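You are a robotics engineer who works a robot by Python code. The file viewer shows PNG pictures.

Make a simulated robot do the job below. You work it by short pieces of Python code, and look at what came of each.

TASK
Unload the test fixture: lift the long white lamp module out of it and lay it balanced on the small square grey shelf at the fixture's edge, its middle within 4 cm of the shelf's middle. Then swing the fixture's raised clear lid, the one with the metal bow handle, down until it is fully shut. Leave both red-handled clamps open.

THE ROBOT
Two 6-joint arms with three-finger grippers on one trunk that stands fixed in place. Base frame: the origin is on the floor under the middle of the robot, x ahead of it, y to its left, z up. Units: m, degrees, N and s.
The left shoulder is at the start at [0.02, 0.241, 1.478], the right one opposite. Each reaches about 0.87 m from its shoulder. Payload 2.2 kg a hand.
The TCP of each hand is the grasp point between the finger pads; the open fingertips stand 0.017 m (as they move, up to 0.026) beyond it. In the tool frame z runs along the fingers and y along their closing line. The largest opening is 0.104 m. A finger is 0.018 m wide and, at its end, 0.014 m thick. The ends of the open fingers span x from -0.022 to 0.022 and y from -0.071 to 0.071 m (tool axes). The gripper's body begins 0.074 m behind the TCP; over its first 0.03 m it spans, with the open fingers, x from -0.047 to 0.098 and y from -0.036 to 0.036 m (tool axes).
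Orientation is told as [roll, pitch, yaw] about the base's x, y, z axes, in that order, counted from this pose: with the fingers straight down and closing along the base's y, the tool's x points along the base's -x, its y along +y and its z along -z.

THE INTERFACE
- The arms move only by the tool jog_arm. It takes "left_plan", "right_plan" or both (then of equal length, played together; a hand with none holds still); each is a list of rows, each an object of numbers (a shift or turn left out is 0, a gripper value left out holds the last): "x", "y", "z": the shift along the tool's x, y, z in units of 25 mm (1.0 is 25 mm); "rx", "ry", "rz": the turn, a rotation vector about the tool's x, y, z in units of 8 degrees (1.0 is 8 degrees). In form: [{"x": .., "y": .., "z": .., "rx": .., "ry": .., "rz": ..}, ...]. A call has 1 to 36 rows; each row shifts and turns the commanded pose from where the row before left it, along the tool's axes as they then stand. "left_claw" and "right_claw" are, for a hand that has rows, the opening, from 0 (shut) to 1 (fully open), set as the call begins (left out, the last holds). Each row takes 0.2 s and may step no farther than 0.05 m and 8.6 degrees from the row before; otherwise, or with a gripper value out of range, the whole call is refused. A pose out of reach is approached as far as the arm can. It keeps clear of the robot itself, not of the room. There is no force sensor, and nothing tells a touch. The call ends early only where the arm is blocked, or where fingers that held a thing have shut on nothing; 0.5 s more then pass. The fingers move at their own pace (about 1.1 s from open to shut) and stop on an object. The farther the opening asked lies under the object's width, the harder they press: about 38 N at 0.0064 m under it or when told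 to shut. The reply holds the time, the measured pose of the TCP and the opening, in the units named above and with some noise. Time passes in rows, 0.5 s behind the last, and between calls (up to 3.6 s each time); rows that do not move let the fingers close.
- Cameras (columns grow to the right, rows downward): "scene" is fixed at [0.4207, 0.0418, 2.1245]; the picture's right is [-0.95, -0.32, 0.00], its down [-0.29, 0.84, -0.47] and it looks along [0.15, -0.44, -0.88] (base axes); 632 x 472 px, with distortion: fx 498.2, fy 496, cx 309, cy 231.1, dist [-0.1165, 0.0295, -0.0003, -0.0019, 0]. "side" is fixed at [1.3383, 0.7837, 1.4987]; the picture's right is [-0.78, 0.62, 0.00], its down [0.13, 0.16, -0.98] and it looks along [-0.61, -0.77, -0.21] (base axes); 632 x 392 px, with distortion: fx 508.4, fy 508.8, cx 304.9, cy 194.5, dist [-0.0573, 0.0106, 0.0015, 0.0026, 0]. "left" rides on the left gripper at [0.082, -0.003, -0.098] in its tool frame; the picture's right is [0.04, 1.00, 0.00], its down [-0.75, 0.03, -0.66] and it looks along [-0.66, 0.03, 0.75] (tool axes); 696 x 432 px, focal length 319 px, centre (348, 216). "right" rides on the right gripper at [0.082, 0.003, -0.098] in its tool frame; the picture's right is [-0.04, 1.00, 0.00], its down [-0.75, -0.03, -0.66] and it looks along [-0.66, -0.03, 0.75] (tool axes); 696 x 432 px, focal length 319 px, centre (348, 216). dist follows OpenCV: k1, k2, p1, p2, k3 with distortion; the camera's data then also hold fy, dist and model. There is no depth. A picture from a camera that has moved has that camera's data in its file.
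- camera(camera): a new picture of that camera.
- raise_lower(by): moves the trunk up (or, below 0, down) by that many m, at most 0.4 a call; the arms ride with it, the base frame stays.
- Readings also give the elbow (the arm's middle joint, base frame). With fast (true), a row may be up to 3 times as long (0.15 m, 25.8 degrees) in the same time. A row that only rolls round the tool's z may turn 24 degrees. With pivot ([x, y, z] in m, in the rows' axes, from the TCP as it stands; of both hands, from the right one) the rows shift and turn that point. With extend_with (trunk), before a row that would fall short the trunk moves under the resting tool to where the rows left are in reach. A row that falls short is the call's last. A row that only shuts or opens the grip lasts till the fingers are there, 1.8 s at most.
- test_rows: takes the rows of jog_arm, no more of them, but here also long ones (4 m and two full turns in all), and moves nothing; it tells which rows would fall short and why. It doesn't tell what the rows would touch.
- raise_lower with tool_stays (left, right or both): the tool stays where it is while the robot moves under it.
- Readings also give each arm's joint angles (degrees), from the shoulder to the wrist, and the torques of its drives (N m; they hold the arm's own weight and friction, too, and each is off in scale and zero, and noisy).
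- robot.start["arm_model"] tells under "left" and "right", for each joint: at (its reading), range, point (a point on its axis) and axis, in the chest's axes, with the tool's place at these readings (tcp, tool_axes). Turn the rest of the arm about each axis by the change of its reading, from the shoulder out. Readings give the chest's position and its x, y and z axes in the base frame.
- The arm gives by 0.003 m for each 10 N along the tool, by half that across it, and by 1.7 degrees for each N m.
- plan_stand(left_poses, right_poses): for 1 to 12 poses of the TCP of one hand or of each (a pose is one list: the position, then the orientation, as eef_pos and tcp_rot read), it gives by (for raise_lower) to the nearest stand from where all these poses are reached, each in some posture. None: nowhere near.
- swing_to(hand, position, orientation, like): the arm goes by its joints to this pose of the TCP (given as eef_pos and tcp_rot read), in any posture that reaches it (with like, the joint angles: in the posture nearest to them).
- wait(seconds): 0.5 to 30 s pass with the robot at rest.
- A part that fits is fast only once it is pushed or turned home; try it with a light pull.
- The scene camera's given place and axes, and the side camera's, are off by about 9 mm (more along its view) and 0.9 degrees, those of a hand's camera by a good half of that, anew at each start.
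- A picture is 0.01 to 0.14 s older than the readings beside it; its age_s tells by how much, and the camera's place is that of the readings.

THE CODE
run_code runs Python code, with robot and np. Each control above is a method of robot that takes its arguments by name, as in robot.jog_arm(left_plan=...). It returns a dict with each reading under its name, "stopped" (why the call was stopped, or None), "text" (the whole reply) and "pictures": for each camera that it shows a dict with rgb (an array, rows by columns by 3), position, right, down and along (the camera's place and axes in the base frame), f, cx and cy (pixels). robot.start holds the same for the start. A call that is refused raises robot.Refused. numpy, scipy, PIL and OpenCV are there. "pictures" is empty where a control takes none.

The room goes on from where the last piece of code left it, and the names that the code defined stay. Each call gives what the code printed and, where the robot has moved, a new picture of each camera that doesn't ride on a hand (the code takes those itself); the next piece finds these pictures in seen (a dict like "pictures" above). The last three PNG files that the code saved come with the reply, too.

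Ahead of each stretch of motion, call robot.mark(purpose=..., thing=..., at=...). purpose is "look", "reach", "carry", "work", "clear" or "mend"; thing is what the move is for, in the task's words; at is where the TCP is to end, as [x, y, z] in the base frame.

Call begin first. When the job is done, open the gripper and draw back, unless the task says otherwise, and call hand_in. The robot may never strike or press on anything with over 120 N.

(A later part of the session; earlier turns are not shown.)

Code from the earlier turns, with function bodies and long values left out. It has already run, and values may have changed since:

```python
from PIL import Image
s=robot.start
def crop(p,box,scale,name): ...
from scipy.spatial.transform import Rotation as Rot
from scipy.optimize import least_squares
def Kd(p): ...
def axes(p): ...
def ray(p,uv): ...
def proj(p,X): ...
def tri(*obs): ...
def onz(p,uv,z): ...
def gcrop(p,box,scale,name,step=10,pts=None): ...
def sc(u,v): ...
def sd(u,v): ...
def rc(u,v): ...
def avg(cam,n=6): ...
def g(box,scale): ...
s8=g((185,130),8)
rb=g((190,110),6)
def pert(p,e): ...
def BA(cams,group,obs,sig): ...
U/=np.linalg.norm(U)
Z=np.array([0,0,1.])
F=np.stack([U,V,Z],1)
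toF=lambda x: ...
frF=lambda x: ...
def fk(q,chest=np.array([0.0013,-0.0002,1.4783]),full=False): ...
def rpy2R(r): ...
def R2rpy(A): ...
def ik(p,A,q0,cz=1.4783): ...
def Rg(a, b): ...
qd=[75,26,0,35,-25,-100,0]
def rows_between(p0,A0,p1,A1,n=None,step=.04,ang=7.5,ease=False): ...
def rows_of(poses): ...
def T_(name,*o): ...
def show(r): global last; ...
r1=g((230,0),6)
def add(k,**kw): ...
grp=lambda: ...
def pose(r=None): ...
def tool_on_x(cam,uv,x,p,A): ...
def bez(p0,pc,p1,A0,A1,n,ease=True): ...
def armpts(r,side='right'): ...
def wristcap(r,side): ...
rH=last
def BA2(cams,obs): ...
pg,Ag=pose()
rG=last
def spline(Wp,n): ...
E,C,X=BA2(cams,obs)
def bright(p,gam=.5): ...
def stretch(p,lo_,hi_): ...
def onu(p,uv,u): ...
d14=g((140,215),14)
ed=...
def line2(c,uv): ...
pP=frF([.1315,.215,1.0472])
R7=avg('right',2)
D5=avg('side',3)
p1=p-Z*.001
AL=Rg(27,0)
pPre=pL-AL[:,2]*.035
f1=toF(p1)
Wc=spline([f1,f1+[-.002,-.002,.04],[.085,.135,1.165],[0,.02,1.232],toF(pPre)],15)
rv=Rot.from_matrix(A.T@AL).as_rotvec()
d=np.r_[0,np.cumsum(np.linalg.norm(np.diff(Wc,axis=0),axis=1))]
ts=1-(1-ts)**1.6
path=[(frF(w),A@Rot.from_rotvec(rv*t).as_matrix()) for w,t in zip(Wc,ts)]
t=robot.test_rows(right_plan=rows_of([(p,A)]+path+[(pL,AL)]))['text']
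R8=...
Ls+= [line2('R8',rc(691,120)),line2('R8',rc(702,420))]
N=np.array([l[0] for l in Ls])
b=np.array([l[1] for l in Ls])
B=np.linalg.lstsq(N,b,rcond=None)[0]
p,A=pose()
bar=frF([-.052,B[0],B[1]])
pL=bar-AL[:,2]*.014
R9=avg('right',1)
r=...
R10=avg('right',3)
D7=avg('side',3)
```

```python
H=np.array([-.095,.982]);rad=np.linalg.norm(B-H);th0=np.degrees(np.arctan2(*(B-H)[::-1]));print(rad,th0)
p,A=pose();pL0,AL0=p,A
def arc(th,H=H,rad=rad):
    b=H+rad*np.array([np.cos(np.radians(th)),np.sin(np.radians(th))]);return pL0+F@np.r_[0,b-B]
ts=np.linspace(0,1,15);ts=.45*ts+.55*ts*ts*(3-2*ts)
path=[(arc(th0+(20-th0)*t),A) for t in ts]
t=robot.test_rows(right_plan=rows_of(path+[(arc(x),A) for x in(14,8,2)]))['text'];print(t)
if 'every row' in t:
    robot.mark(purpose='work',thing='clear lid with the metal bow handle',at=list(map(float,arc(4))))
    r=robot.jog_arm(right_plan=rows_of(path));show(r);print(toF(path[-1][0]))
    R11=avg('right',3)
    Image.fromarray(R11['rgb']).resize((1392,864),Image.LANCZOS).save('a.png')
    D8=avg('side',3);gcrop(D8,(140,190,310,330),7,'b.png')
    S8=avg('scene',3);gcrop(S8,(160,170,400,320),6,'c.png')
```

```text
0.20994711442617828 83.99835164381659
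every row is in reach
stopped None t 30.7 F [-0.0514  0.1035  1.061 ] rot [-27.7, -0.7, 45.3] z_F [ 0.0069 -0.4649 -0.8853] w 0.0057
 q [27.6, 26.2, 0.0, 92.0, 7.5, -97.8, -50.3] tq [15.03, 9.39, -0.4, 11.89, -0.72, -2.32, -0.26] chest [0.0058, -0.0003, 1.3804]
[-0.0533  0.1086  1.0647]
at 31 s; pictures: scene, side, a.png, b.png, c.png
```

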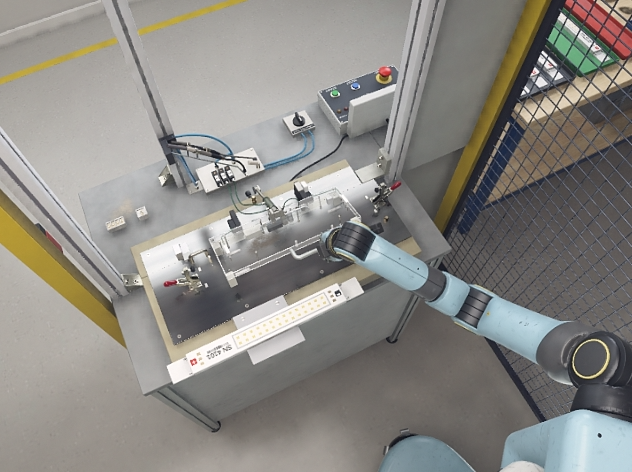

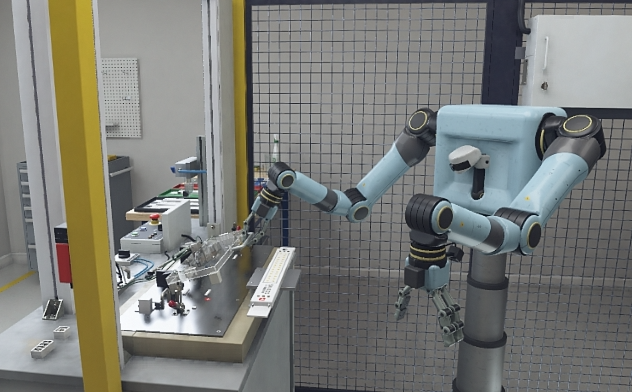

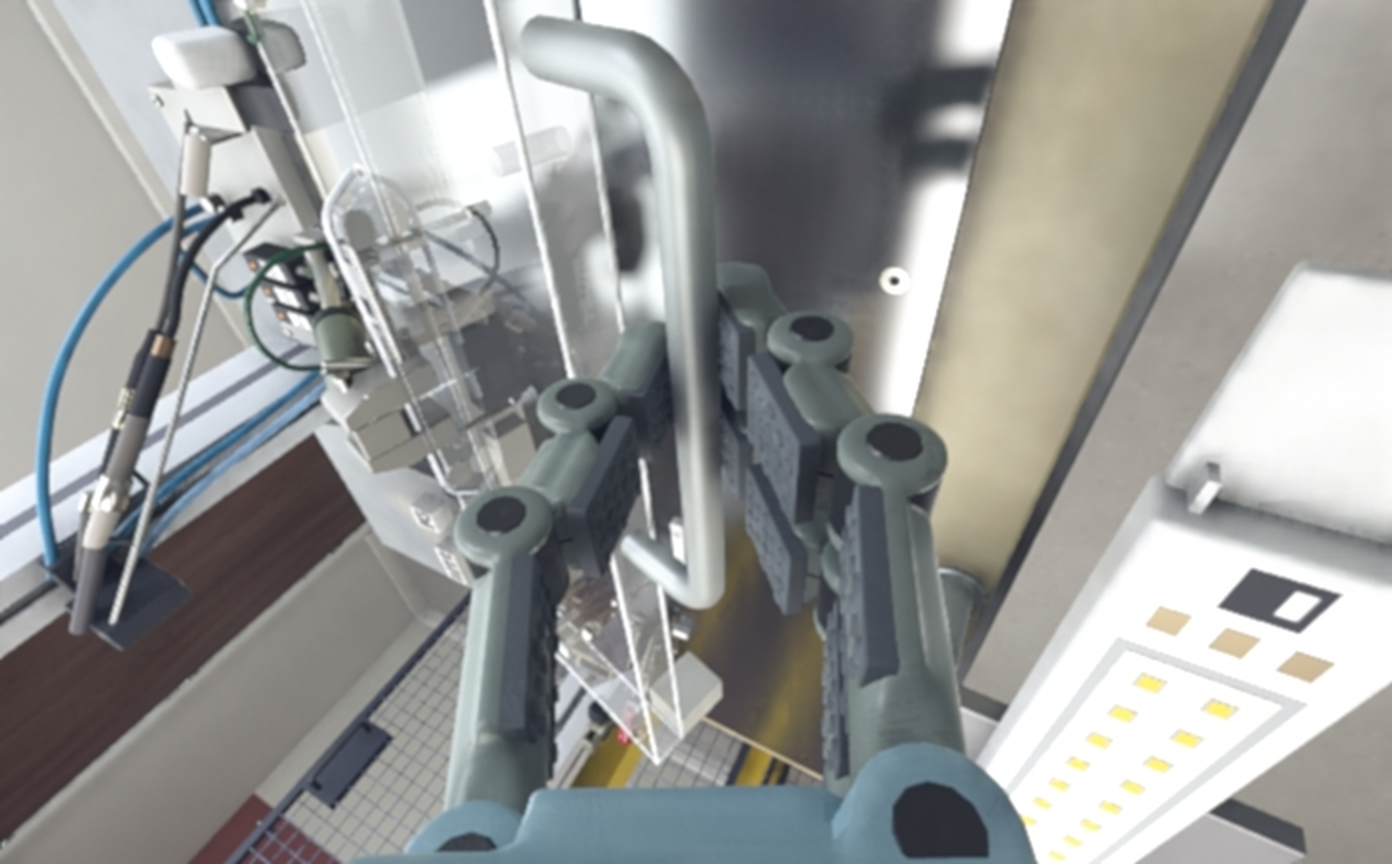

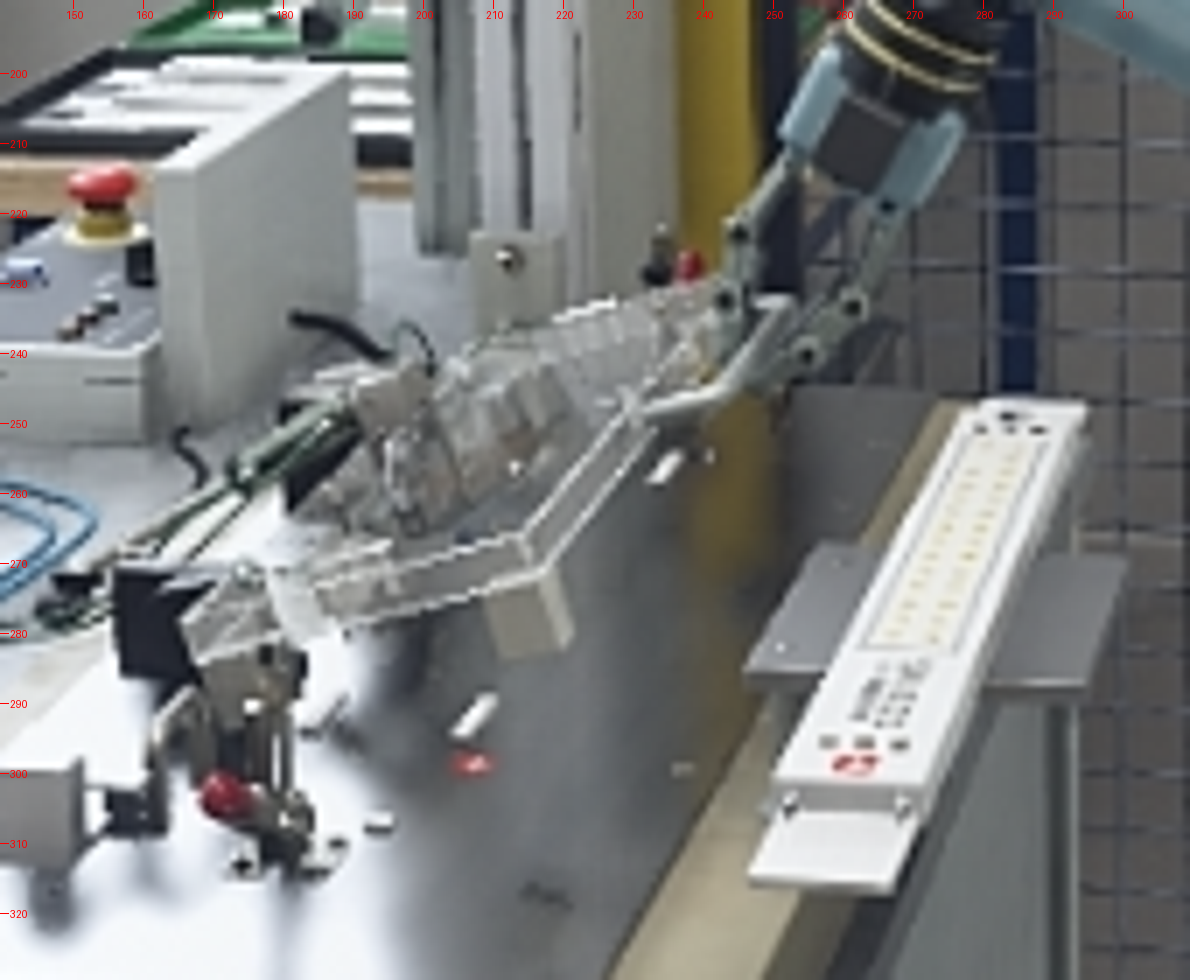

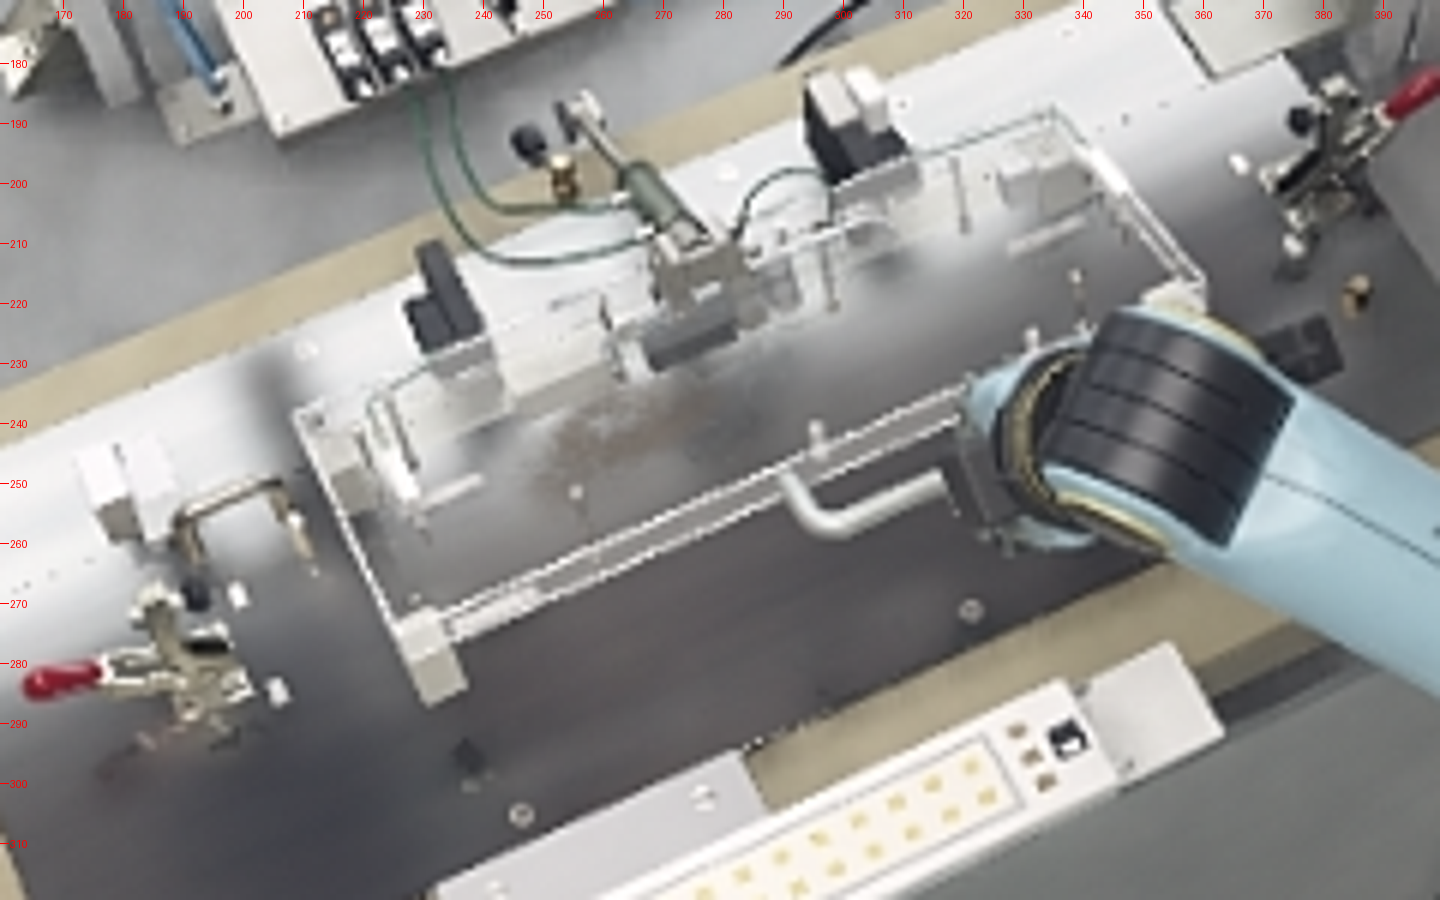

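```python
C['R11']=pert(R11,E['R']);d7b=g((140,190),7);s6c=g((160,170),6)
print('check scr2',proj(C['R11'],X['scr2']),rc(894,280))
L2=[line2('R11',rc(685,200)),line2('R11',rc(703,520)),line2('S',s6c(890,503)),line2('D',d7b(757,345))]
N=np.array([l[0] for l in L2]);b=np.array([l[1] for l in L2]);B2=np.linalg.lstsq(N,b,rcond=None)[0];print('bar',B2,N@B2-b)
p,A=pose();print('bar in tool',A.T@(frF([toF(p)[0],*B2])-p),'before',AL0.T@(frF([toF(pL0)[0],*B])-pL0))
pairs=[(B,B2)]
for n,o,old in[('top corner',[('D',d7b(520,540)),('S',s6c(394,626)),('R11',rc(658,764))],None),('bottom corner',[('D',d7b(530,572)),('R11',rc(682,735))],None),('blk tip front',[('D',d7b(560,652)),('S',s6c(428,707)),('R11',rc(722,694))],None)]:
    x,e=tri(*[(C[c],uv) for c,uv in o]);print(n,toF(x),np.abs(e).max())
for n,uv in[('blk tip front',(560,652)),('blk tip rear',(501,660)),('top front',(520,540)),('bot front',(530,572)),('top rear',(183,628)),('bot rear',(198,662))]: print(n,onu(C['D'],d7b(*uv),.196))
print('top rear',toF(tri((C['D'],d7b(183,628)),(C['S'],s6c(293,413)))[0]))
x,e=tri((C['R1'],r1(397,940)),(C['R8'],rc(714,654)),(C['S'],s8(79,594)),(C['R'],rb(1112,1020)));print('old top corner',toF(x),e)
x,e=tri((C['R1'],r1(585,953)),(C['R8'],rc(797,673)),(C['R2'],rc(508,644)),(C['D'],d14(468,192)));print('old blk tip',toF(x),e)
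# force estimate
def gravB(r):
    ap=armpts(r);p,A=pose(r);sh,el,wr=ap[1][0],ap[3][0],ap[5][0]
    ms=[(el,1),(wr,3),(p,5)];M=np.zeros((7,3))
    for j,(pt,last_) in enumerate(ms):
        for i in range(last_+1): M[i,j]=ap[i][1]@np.cross(pt-ap[i][0],[0,0,9.81])
    J=np.array([np.cross(ap[i][1],p-ap[i][0]) for i in range(7)])
    return M,J
cal=[s,rH,rG];m=np.linalg.lstsq(np.vstack([gravB(r)[0] for r in cal]),np.concatenate([r['right_joint torques'] for r in cal]),rcond=None)[0]
def force(r):
    M,J=gravB(r);res=np.array(r['right_joint torques'])-M@m;return F.T@np.linalg.lstsq(J,res,rcond=None)[0]
print(m,[force(r) for r in cal],'now (hand on lid)',force(last))
```

```text
check scr2 [[445.9624 140.4238]] (446.5, 139.5)
bar [0.1015 1.0586] [-0.001  -0.0004  0.0007  0.0008]
bar in tool [ 0.     -0.0007  0.0031] before [-0.     -0.0007  0.0126]
top corner [0.1967 0.0604 1.0522] 2.2
bottom corner [0.1937 0.0653 1.0366] 2.4
blk tip front [0.196  0.075  1.0072] 0.8
blk tip front [0.196  0.0743 1.0082]
blk tip rear [0.196  0.0517 1.004 ]
top front [0.196  0.0607 1.0513]
bot front [0.196  0.0641 1.039 ]
top rear [ 0.196  -0.071   1.0108]
bot rear [ 0.196  -0.0659  0.9975]
top rear [ 0.1955 -0.0723  1.0111]
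old top corner [ 0.1976 -0.0893  1.1593] [array([1.1, 1.7]), array([0.2, 2. ]), array([-1.1, -0.2]), array([-2.5, -2.1])]
old blk tip [ 0.1948 -0.044   1.1497] [array([-0.3, -0.3]), array([0.3, 0.5]), array([0.1, 0.2]), array([-0.1,  0.1])]
[ 1.8452 -1.606   4.2646] [array([ 1.8083,  5.1144, -0.6646]), array([-0.3498,  4.0229,  2.1499]), array([0.0941, 3.0809, 1.277 ])] now (hand on lid) [-13.3378  27.1366  10.7628]
at 31 s; pictures: none, as the robot has not moved
```

```python
cmd=path[-1];u0=toF(cmd[0])[0]
def tcp_at(th,dz):
    b=H+.2105*np.array([np.cos(np.radians(th)),np.sin(np.radians(th))])
    return frF([u0,*b])-AL0@np.array([0,-.0007,dz])
path2=[cmd]+[(tcp_at(th,dz),AL0) for th,dz in[(20,.003),(17,.003),(13.5,.0025),(10,.002),(7.3,.002),(5.3,.0015),(4.1,.0015),(3.4,.0015)]]
robot.mark(purpose='work',thing='clear lid with the metal bow handle',at=list(map(float,path2[-1][0])))
r=robot.jog_arm(right_plan=rows_of(path2));show(r);print(toF(path2[-1][0]),force(r))
R12=avg('right',3)
Image.fromarray(R12['rgb']).resize((1392,864),Image.LANCZOS).save('a.png')
D9=avg('side',3);gcrop(D9,(140,190,310,330),7,'b.png')
S9=avg('scene',3);gcrop(S9,(160,170,400,320),6,'c.png')
```

```text
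stopped None t 32.5 F [-0.0511  0.115   1.0014] rot [-27.8, -0.8, 45.3] z_F [ 0.0084 -0.4665 -0.8845] w 0.0058
 q [22.5, 23.8, 0.0, 88.7, 5.2, -89.7, -49.0] tq [9.32, 7.8, -0.39, 7.1, -1.13, -1.21, -0.29] chest [0.0025, -0.0008, 1.3815]
[-0.0533  0.1164  0.9955] [-10.1902  15.478   -3.1948]
at 33 s; pictures: scene, side, a.png, b.png, c.png
```

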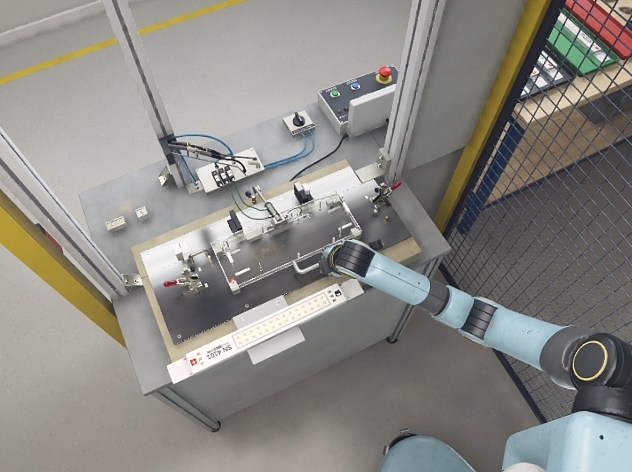

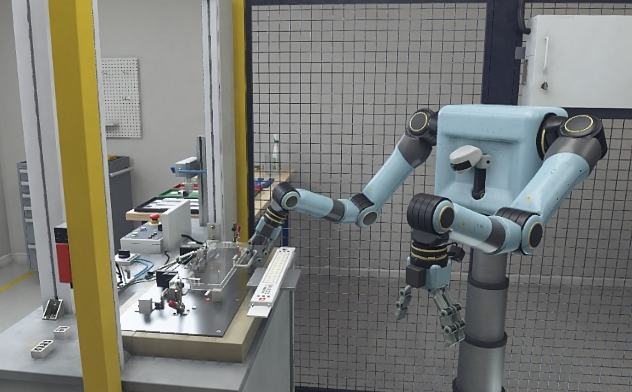

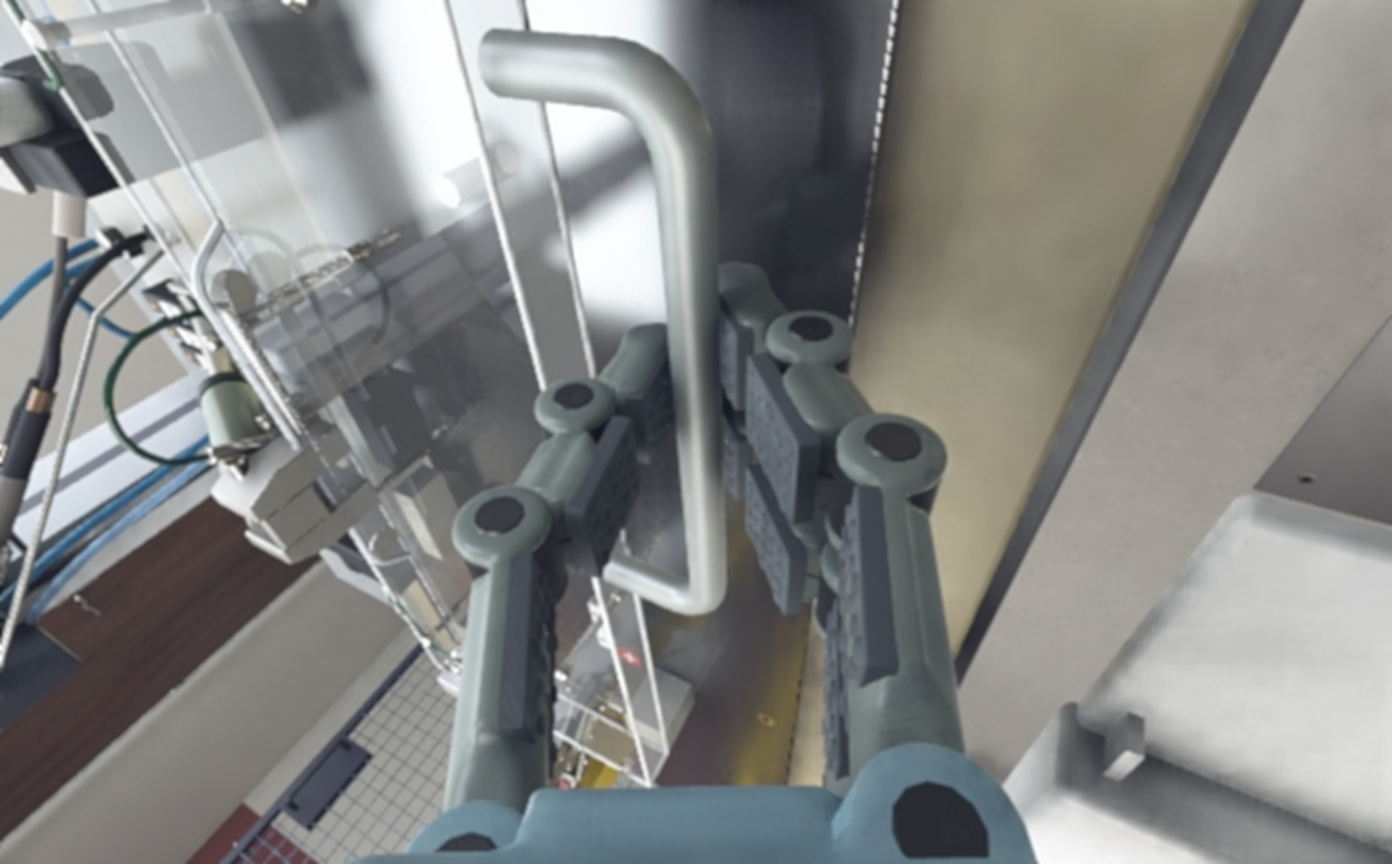

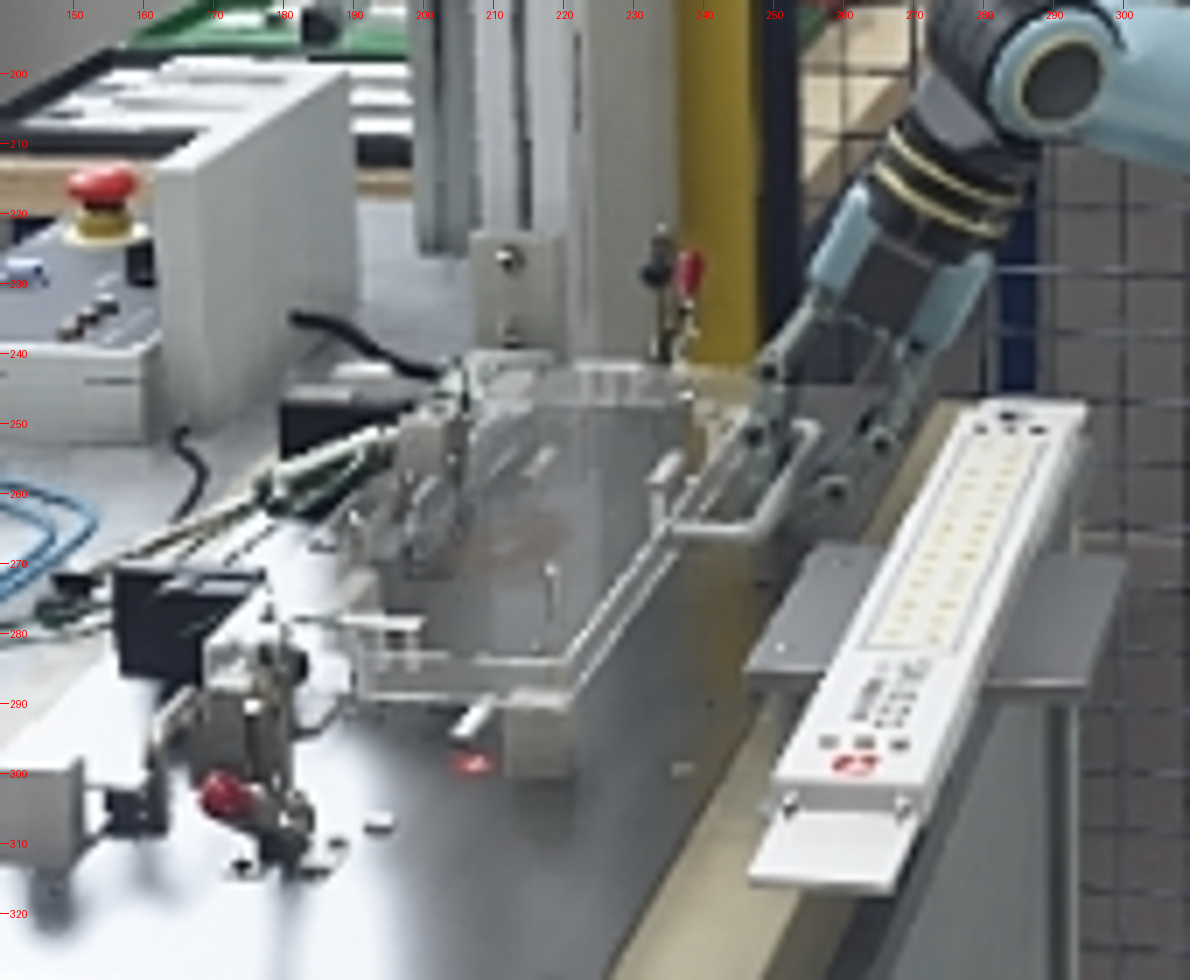

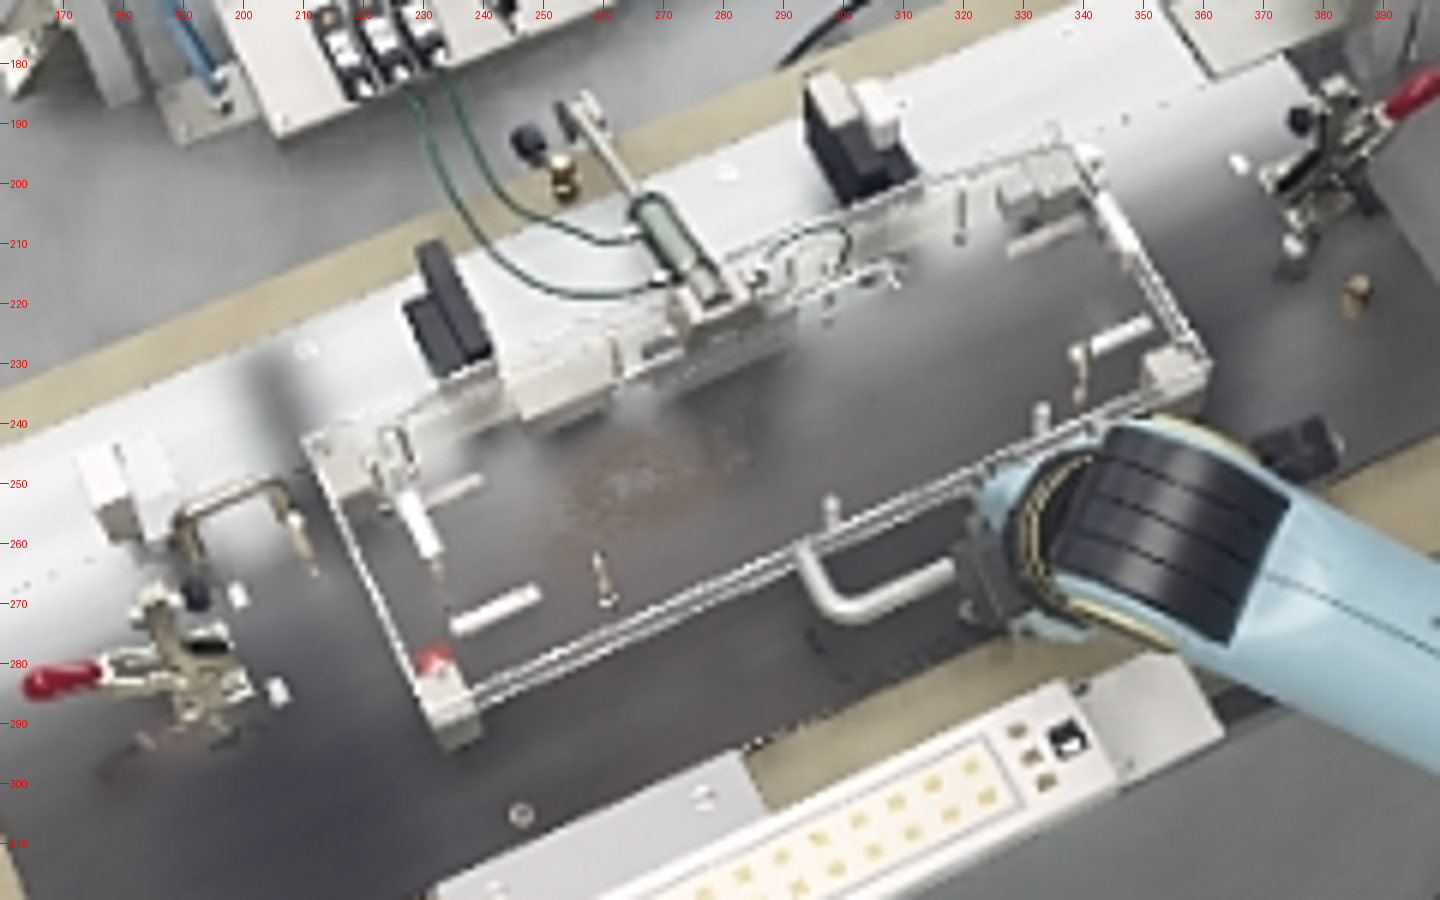

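```python
C['R12']=pert(R12,E['R'])
print('check',proj(C['R12'],[X['scr1'],X['dot']]),rc(766,719),rc(629,657))
for n,o in[('top front',[('D',d7b(567,663)),('S',s6c(421,703))]),('top rear',[('D',d7b(207,650)),('S',s6c(301,438))]),('blk tip front',[('D',d7b(566,780)),('S',s6c(443,751))]),('blk tip inner',[('R12',rc(694,686)),('S',s6c(481,734))])]:
    x,e=tri(*[(C[c],uv) for c,uv in o]);print(n,toF(x),np.abs(e).max())
L3=[line2('R12',rc(688,220)),line2('R12',rc(704,520)),line2('S',s6c(905,590)),line2('D',d7b(785,475))]
N=np.array([l[0] for l in L3]);b=np.array([l[1] for l in L3]);B3=np.linalg.lstsq(N,b,rcond=None)[0];print('bar',B3,N@B3-b,np.degrees(np.arctan2(*(B3-H)[::-1])))
gcrop(bright(R12,.8),(280,290,400,400),10,'a.png');gcrop(D9,(160,265,245,320),14,'b.png')
```

```text
check [[382.8653 359.0733]
 [314.6344 328.2319]] (382.5, 359.0) (314.0, 328.0)
top front [0.198  0.0748 1.0058] 1.0
top rear [ 0.1966 -0.0633  1.0034] 0.6
blk tip front [0.1972 0.075  0.9581] 0.0
blk tip inner [0.1799 0.075  0.957 ] 0.4
bar [0.1159 1.0045] [-0.0014 -0.0005  0.0003  0.0017] 6.101136071594641
at 33 s; pictures: a.png, b.png
```

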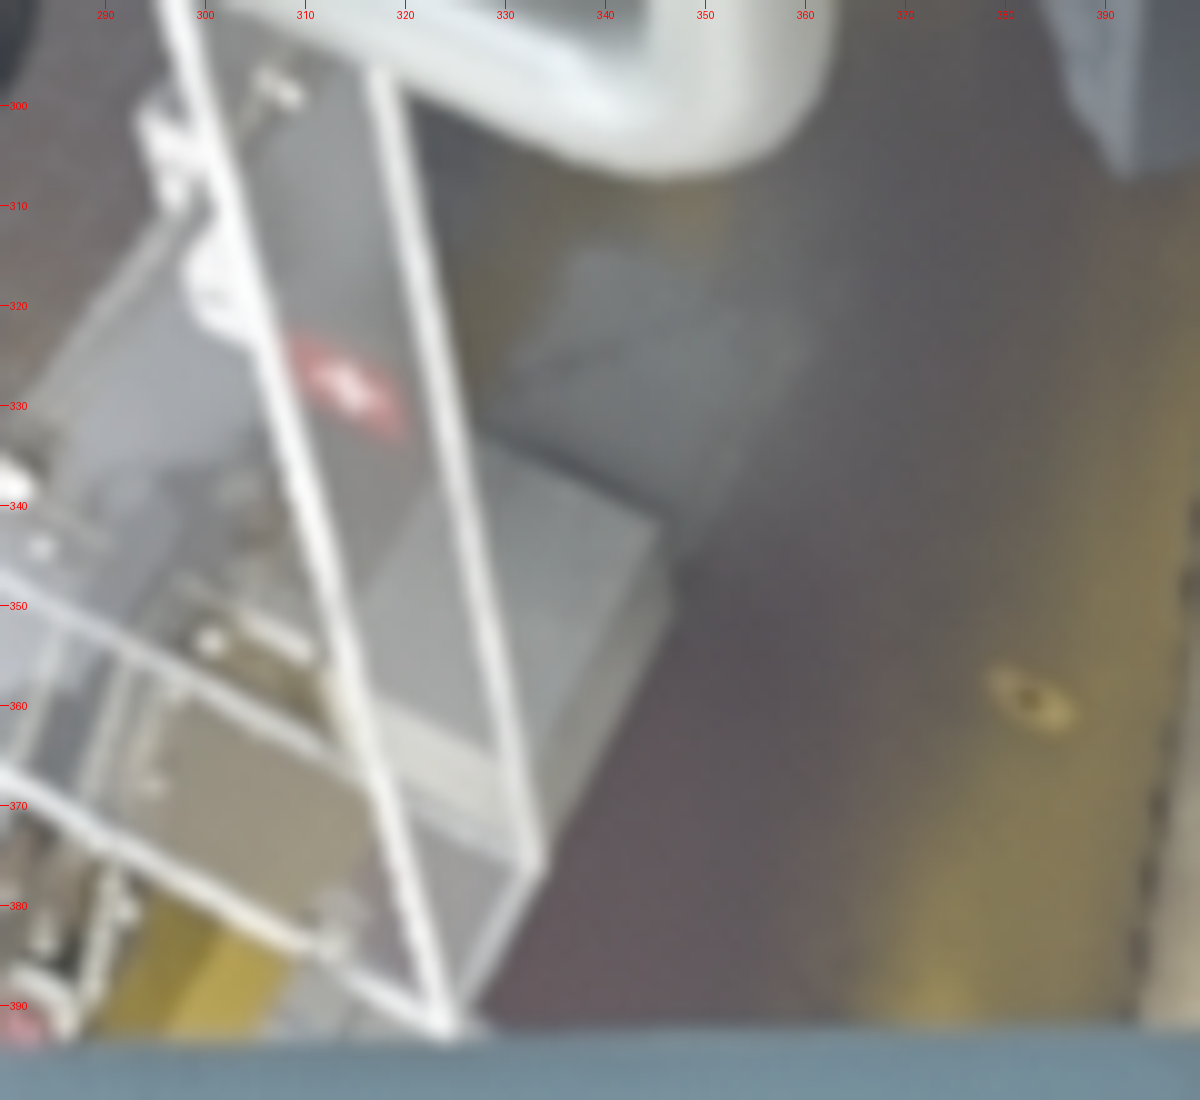

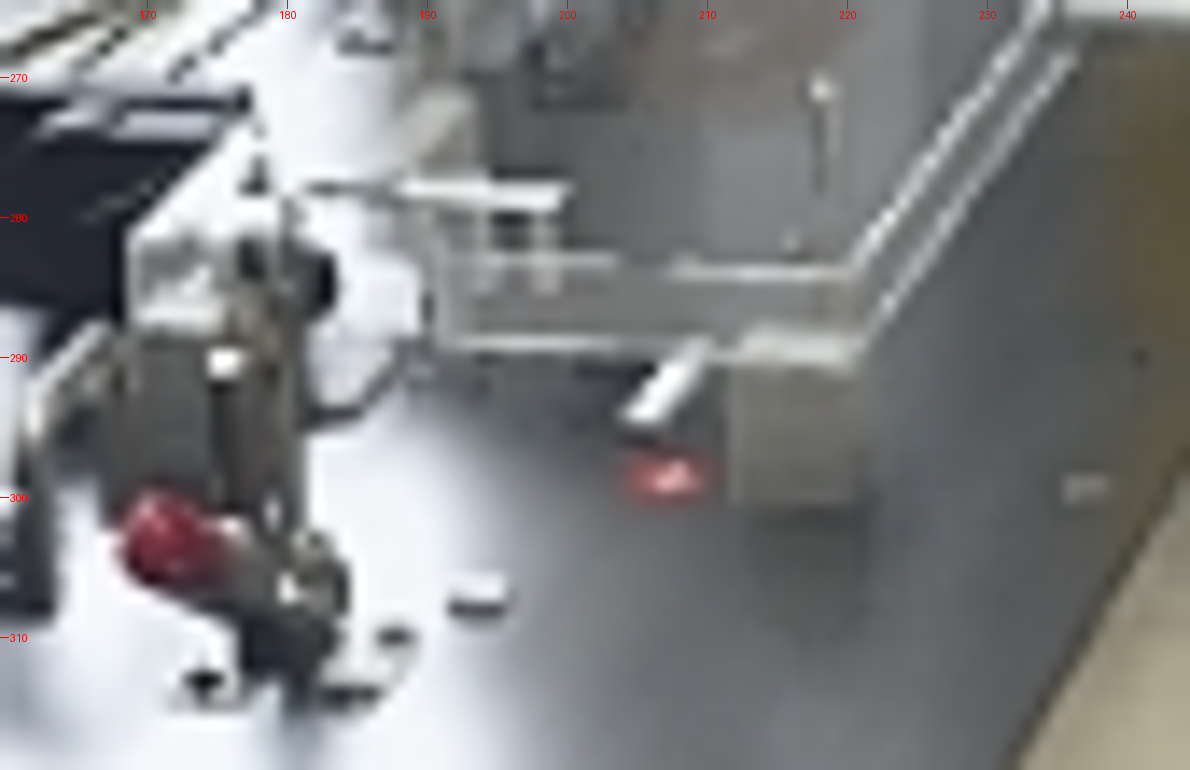

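```python
c0=path2[-1][0];c1=c0+Z*.005
f1=toF(c1)
Wc=[f1+np.array(w) for w in[[0,0,0],[0,.004,.009],[0,.011,.026],[0,.017,.05],[0,.022,.08],[0,.03,.11],[0,.04,.137],[0,.05,.158],[0,.056,.168]]]
path3=[(frF(w),AL0) for w in Wc]
t=robot.test_rows(right_plan=rows_of([(c0,AL0)]+path3))['text'];print(t)
if 'every row' in t:
    robot.mark(purpose='clear',thing='clear lid with the metal bow handle',at=list(map(float,path3[-1][0])))
    r=robot.jog_arm(right_plan=rows_of([(c0,AL0),(c1,AL0)])+[{}],right_claw=.26);show(r)
    if r['right_grip_width']>.022 and r['stopped'] is None:
        r=robot.jog_arm(right_plan=rows_of(path3[:5]));show(r)
        r=robot.jog_arm(right_plan=rows_of(path3[4:]),right_claw=1.);show(r)
    R13=avg('right',3)
    Image.fromarray(R13['rgb']).resize((1392,864),Image.LANCZOS).save('a.png')
    D10=avg('side',3);gcrop(D10,(160,265,245,320),14,'b.png')
    S10=avg('scene',3);gcrop(S10,(150,165,415,390),5,'c.png')
```

```text
right hand would fall short: row 8, 9 (row 8: joint 5 at its end (1 is at the shoulder); short by 0.019 m and 0.0 degrees; the last pose is in reach with the trunk moved by 0.05 m; with extend_with the robot looks for a place from which the rows are in reach)
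at 33 s; pictures: scene, side
```

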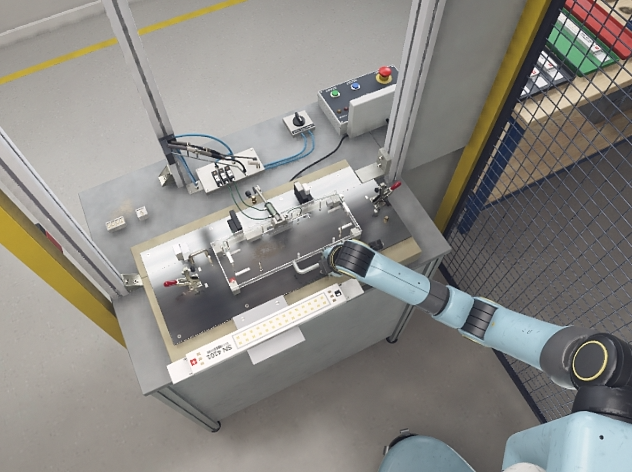

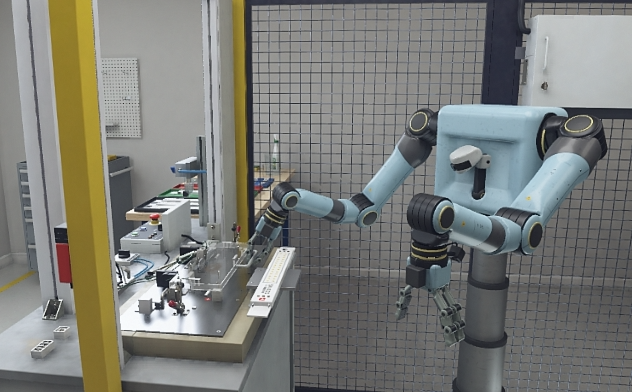

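```python
Wc=[f1+np.array(w) for w in[[0,0,0],[0,.004,.009],[0,.011,.026],[0,.017,.05],[0,.02,.08],[0,.022,.11],[0,.024,.14],[0,.026,.165],[0,.027,.178]]]
lean=[0,0,0,0,2,5,8,10,11]
path3=[(frF(w),Rot.from_rotvec(-U*np.radians(l)).as_matrix()@AL0) for w,l in zip(Wc,lean)]
t=robot.test_rows(right_plan=rows_of([(c0,AL0)]+path3))['text'];print(t)
if 'every row' in t:
    robot.mark(purpose='clear',thing='clear lid with the metal bow handle',at=list(map(float,path3[-1][0])))
    r=robot.jog_arm(right_plan=rows_of([(c0,AL0),(c1,AL0)])+[{}],right_claw=.26);show(r)
    if r['right_grip_width']>.022 and r['stopped'] is None:
        r=robot.jog_arm(right_plan=rows_of(path3[:5]));show(r)
        if r['stopped'] is None:
            r=robot.jog_arm(right_plan=rows_of(path3[4:]),right_claw=1.);show(r)
    R13=avg('right',3)
    Image.fromarray(R13['rgb']).resize((1392,864),Image.LANCZOS).save('a.png')
    D10=avg('side',3);gcrop(D10,(160,265,245,320),14,'b.png')
    S10=avg('scene',3);gcrop(S10,(150,165,415,390),5,'c.png')
```

```text
every row is in reach
stopped None t 33.4 F [-0.0545  0.1144  1.0016] rot [-27.3, 0.1, 45.9] z_F [-0.0006 -0.4587 -0.8886] w 0.0267
 q [22.5, 24.0, 0.0, 88.7, 5.3, -90.4, -49.9] tq [15.12, 7.27, -0.42, 10.19, -0.47, 0.52, -0.02] chest [0.0026, 0.0005, 1.381]
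stopped None t 34.6 F [-0.0533  0.1357  1.0808] rot [-29.1, 0.2, 45.9] z_F [-0.0021 -0.4863 -0.8738] w 0.0267
 q [24.9, 25.6, 0.0, 100.7, 5.7, -103.3, -49.7] tq [15.3, 6.06, -0.37, 9.36, -0.54, 0.47, -0.03] chest [0.0026, 0.0005, 1.381]
stopped None t 35.8 F [-0.0541  0.1446  1.1798] rot [-38.1, 0.2, 45.6] z_F [-0.0048 -0.617  -0.7869] w 0.1042
 q [30.2, 25.5, 0.0, 111.1, -0.2, -111.6, -52.8] tq [15.02, 5.68, -0.34, 8.78, -0.56, 0.79, -0.02] chest [0.0026, 0.0003, 1.381]
at 36 s; pictures: scene, side, a.png, b.png, c.png
```

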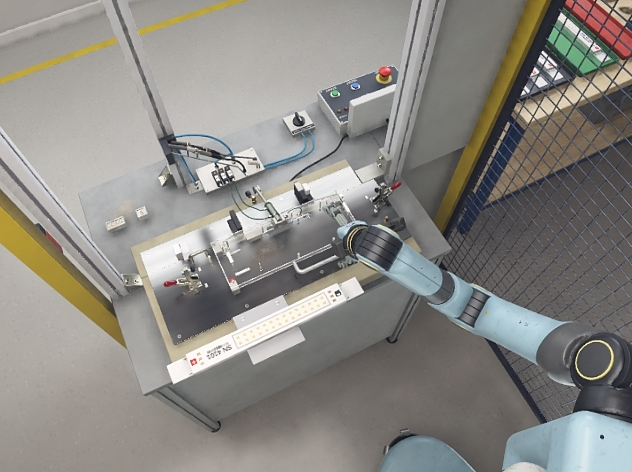

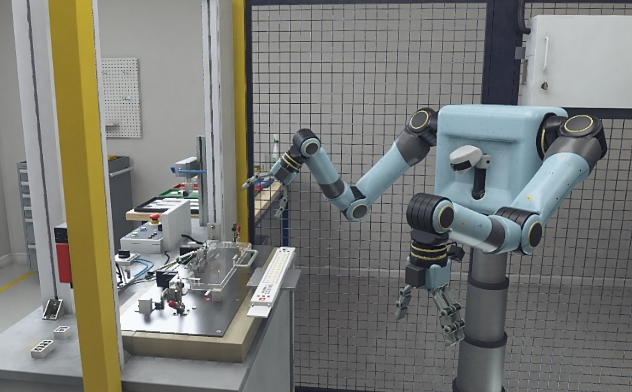

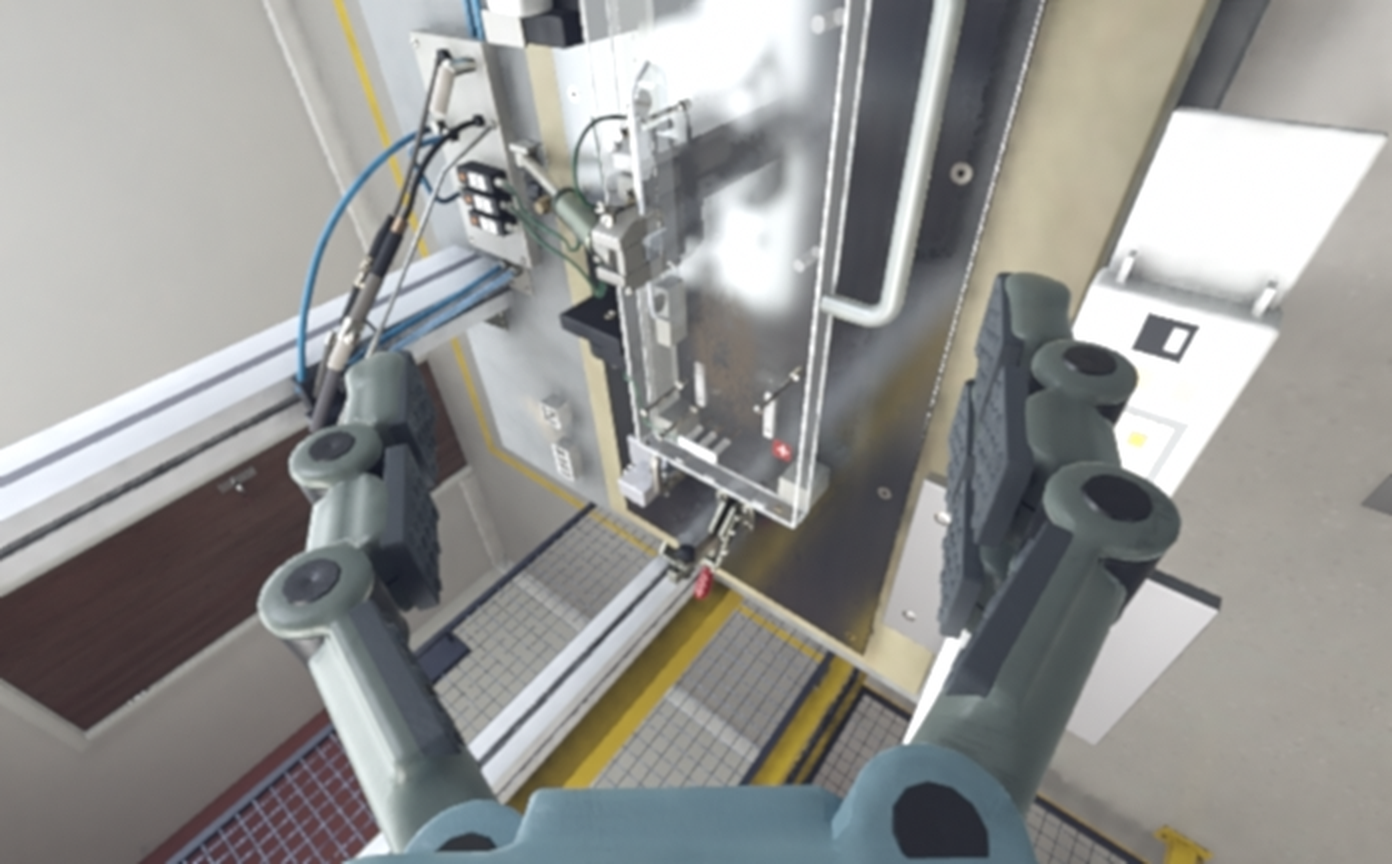

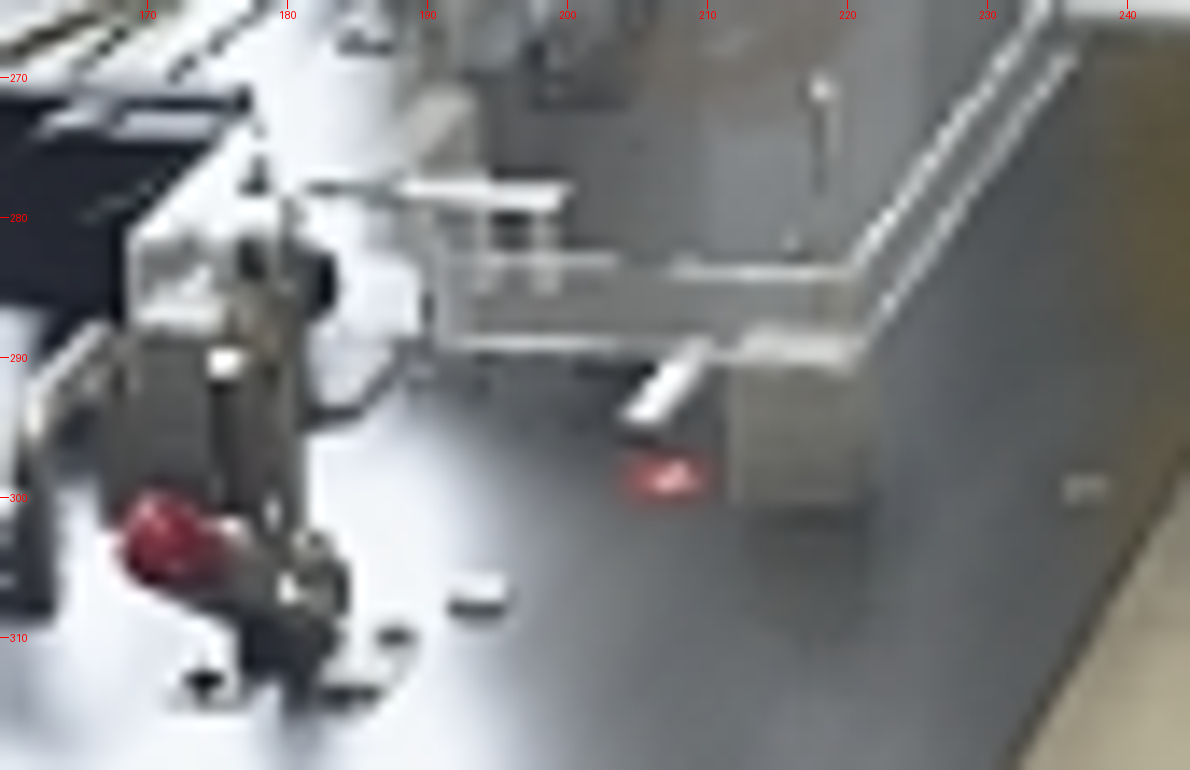

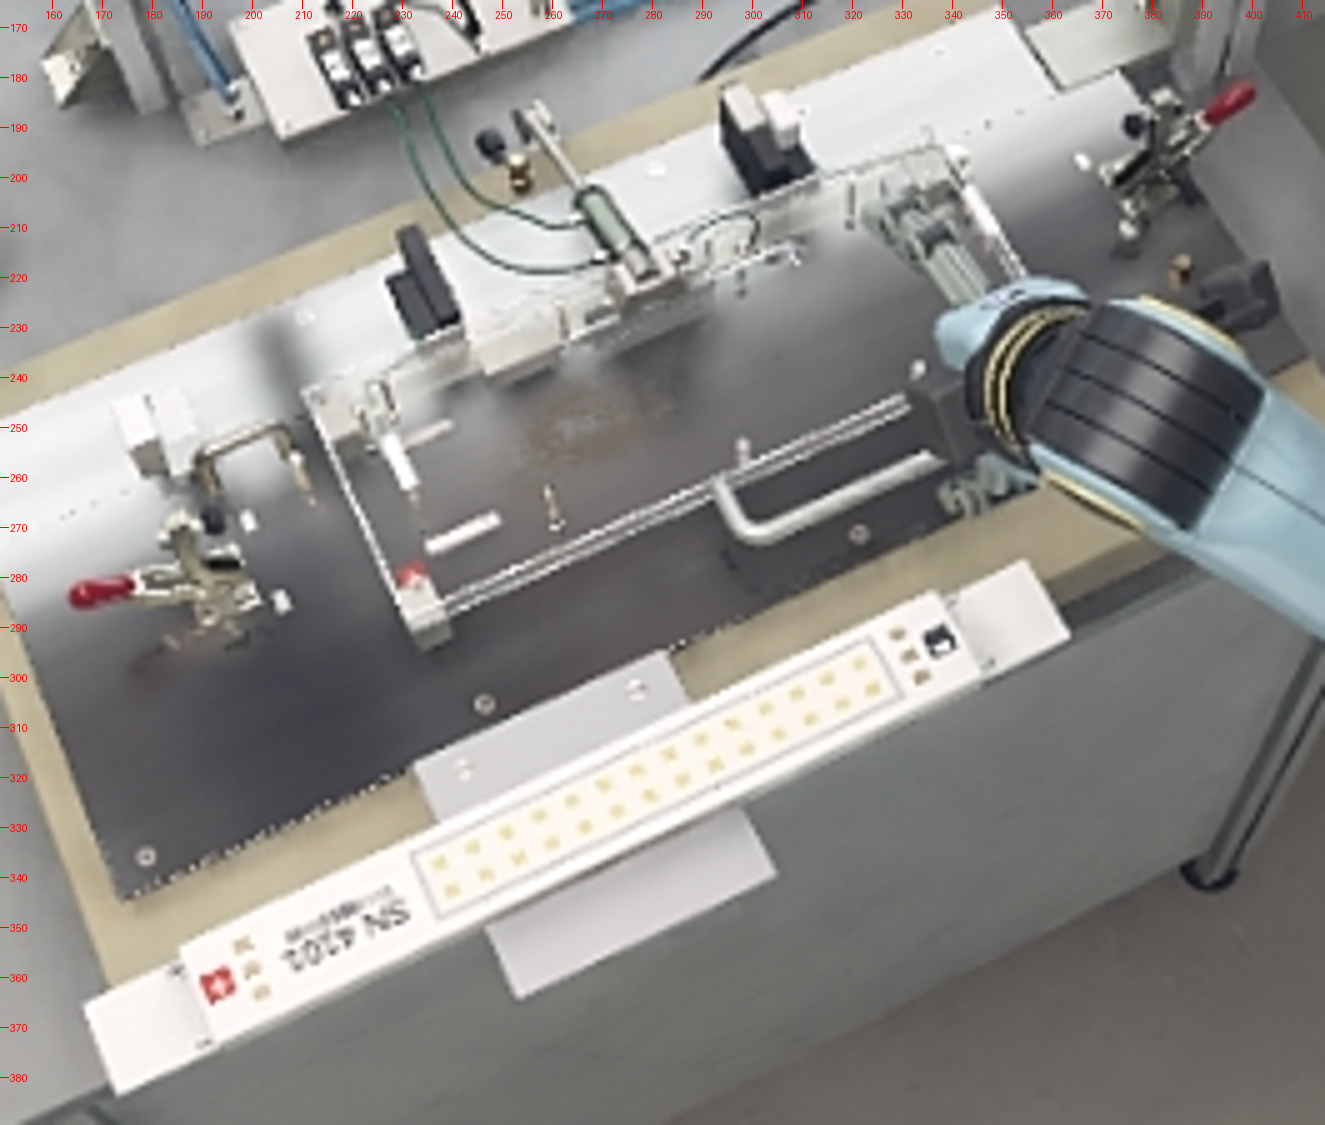

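```python
s5b=g((150,165),5)
mc=np.mean([onz(C['S'],s5b(*uv),1.020) for uv in[(83,1003),(117,1096),(1027,559),(1072,636)]],0)
shc=np.mean([onz(C['S'],s5b(*uv),1.0163) for uv in[(414,763),(666,649),(777,874),(520,1000)]],0)
print(toF(mc),toF(shc),np.linalg.norm((mc-shc)[:2]))
```

```text
[0.1602 0.213  1.02  ] [0.159  0.2131 1.0163] 0.0011534925550680433
at 36 s; pictures: none, as the robot has not moved
```

Request:
hand_in()

```text
Handed in.
```

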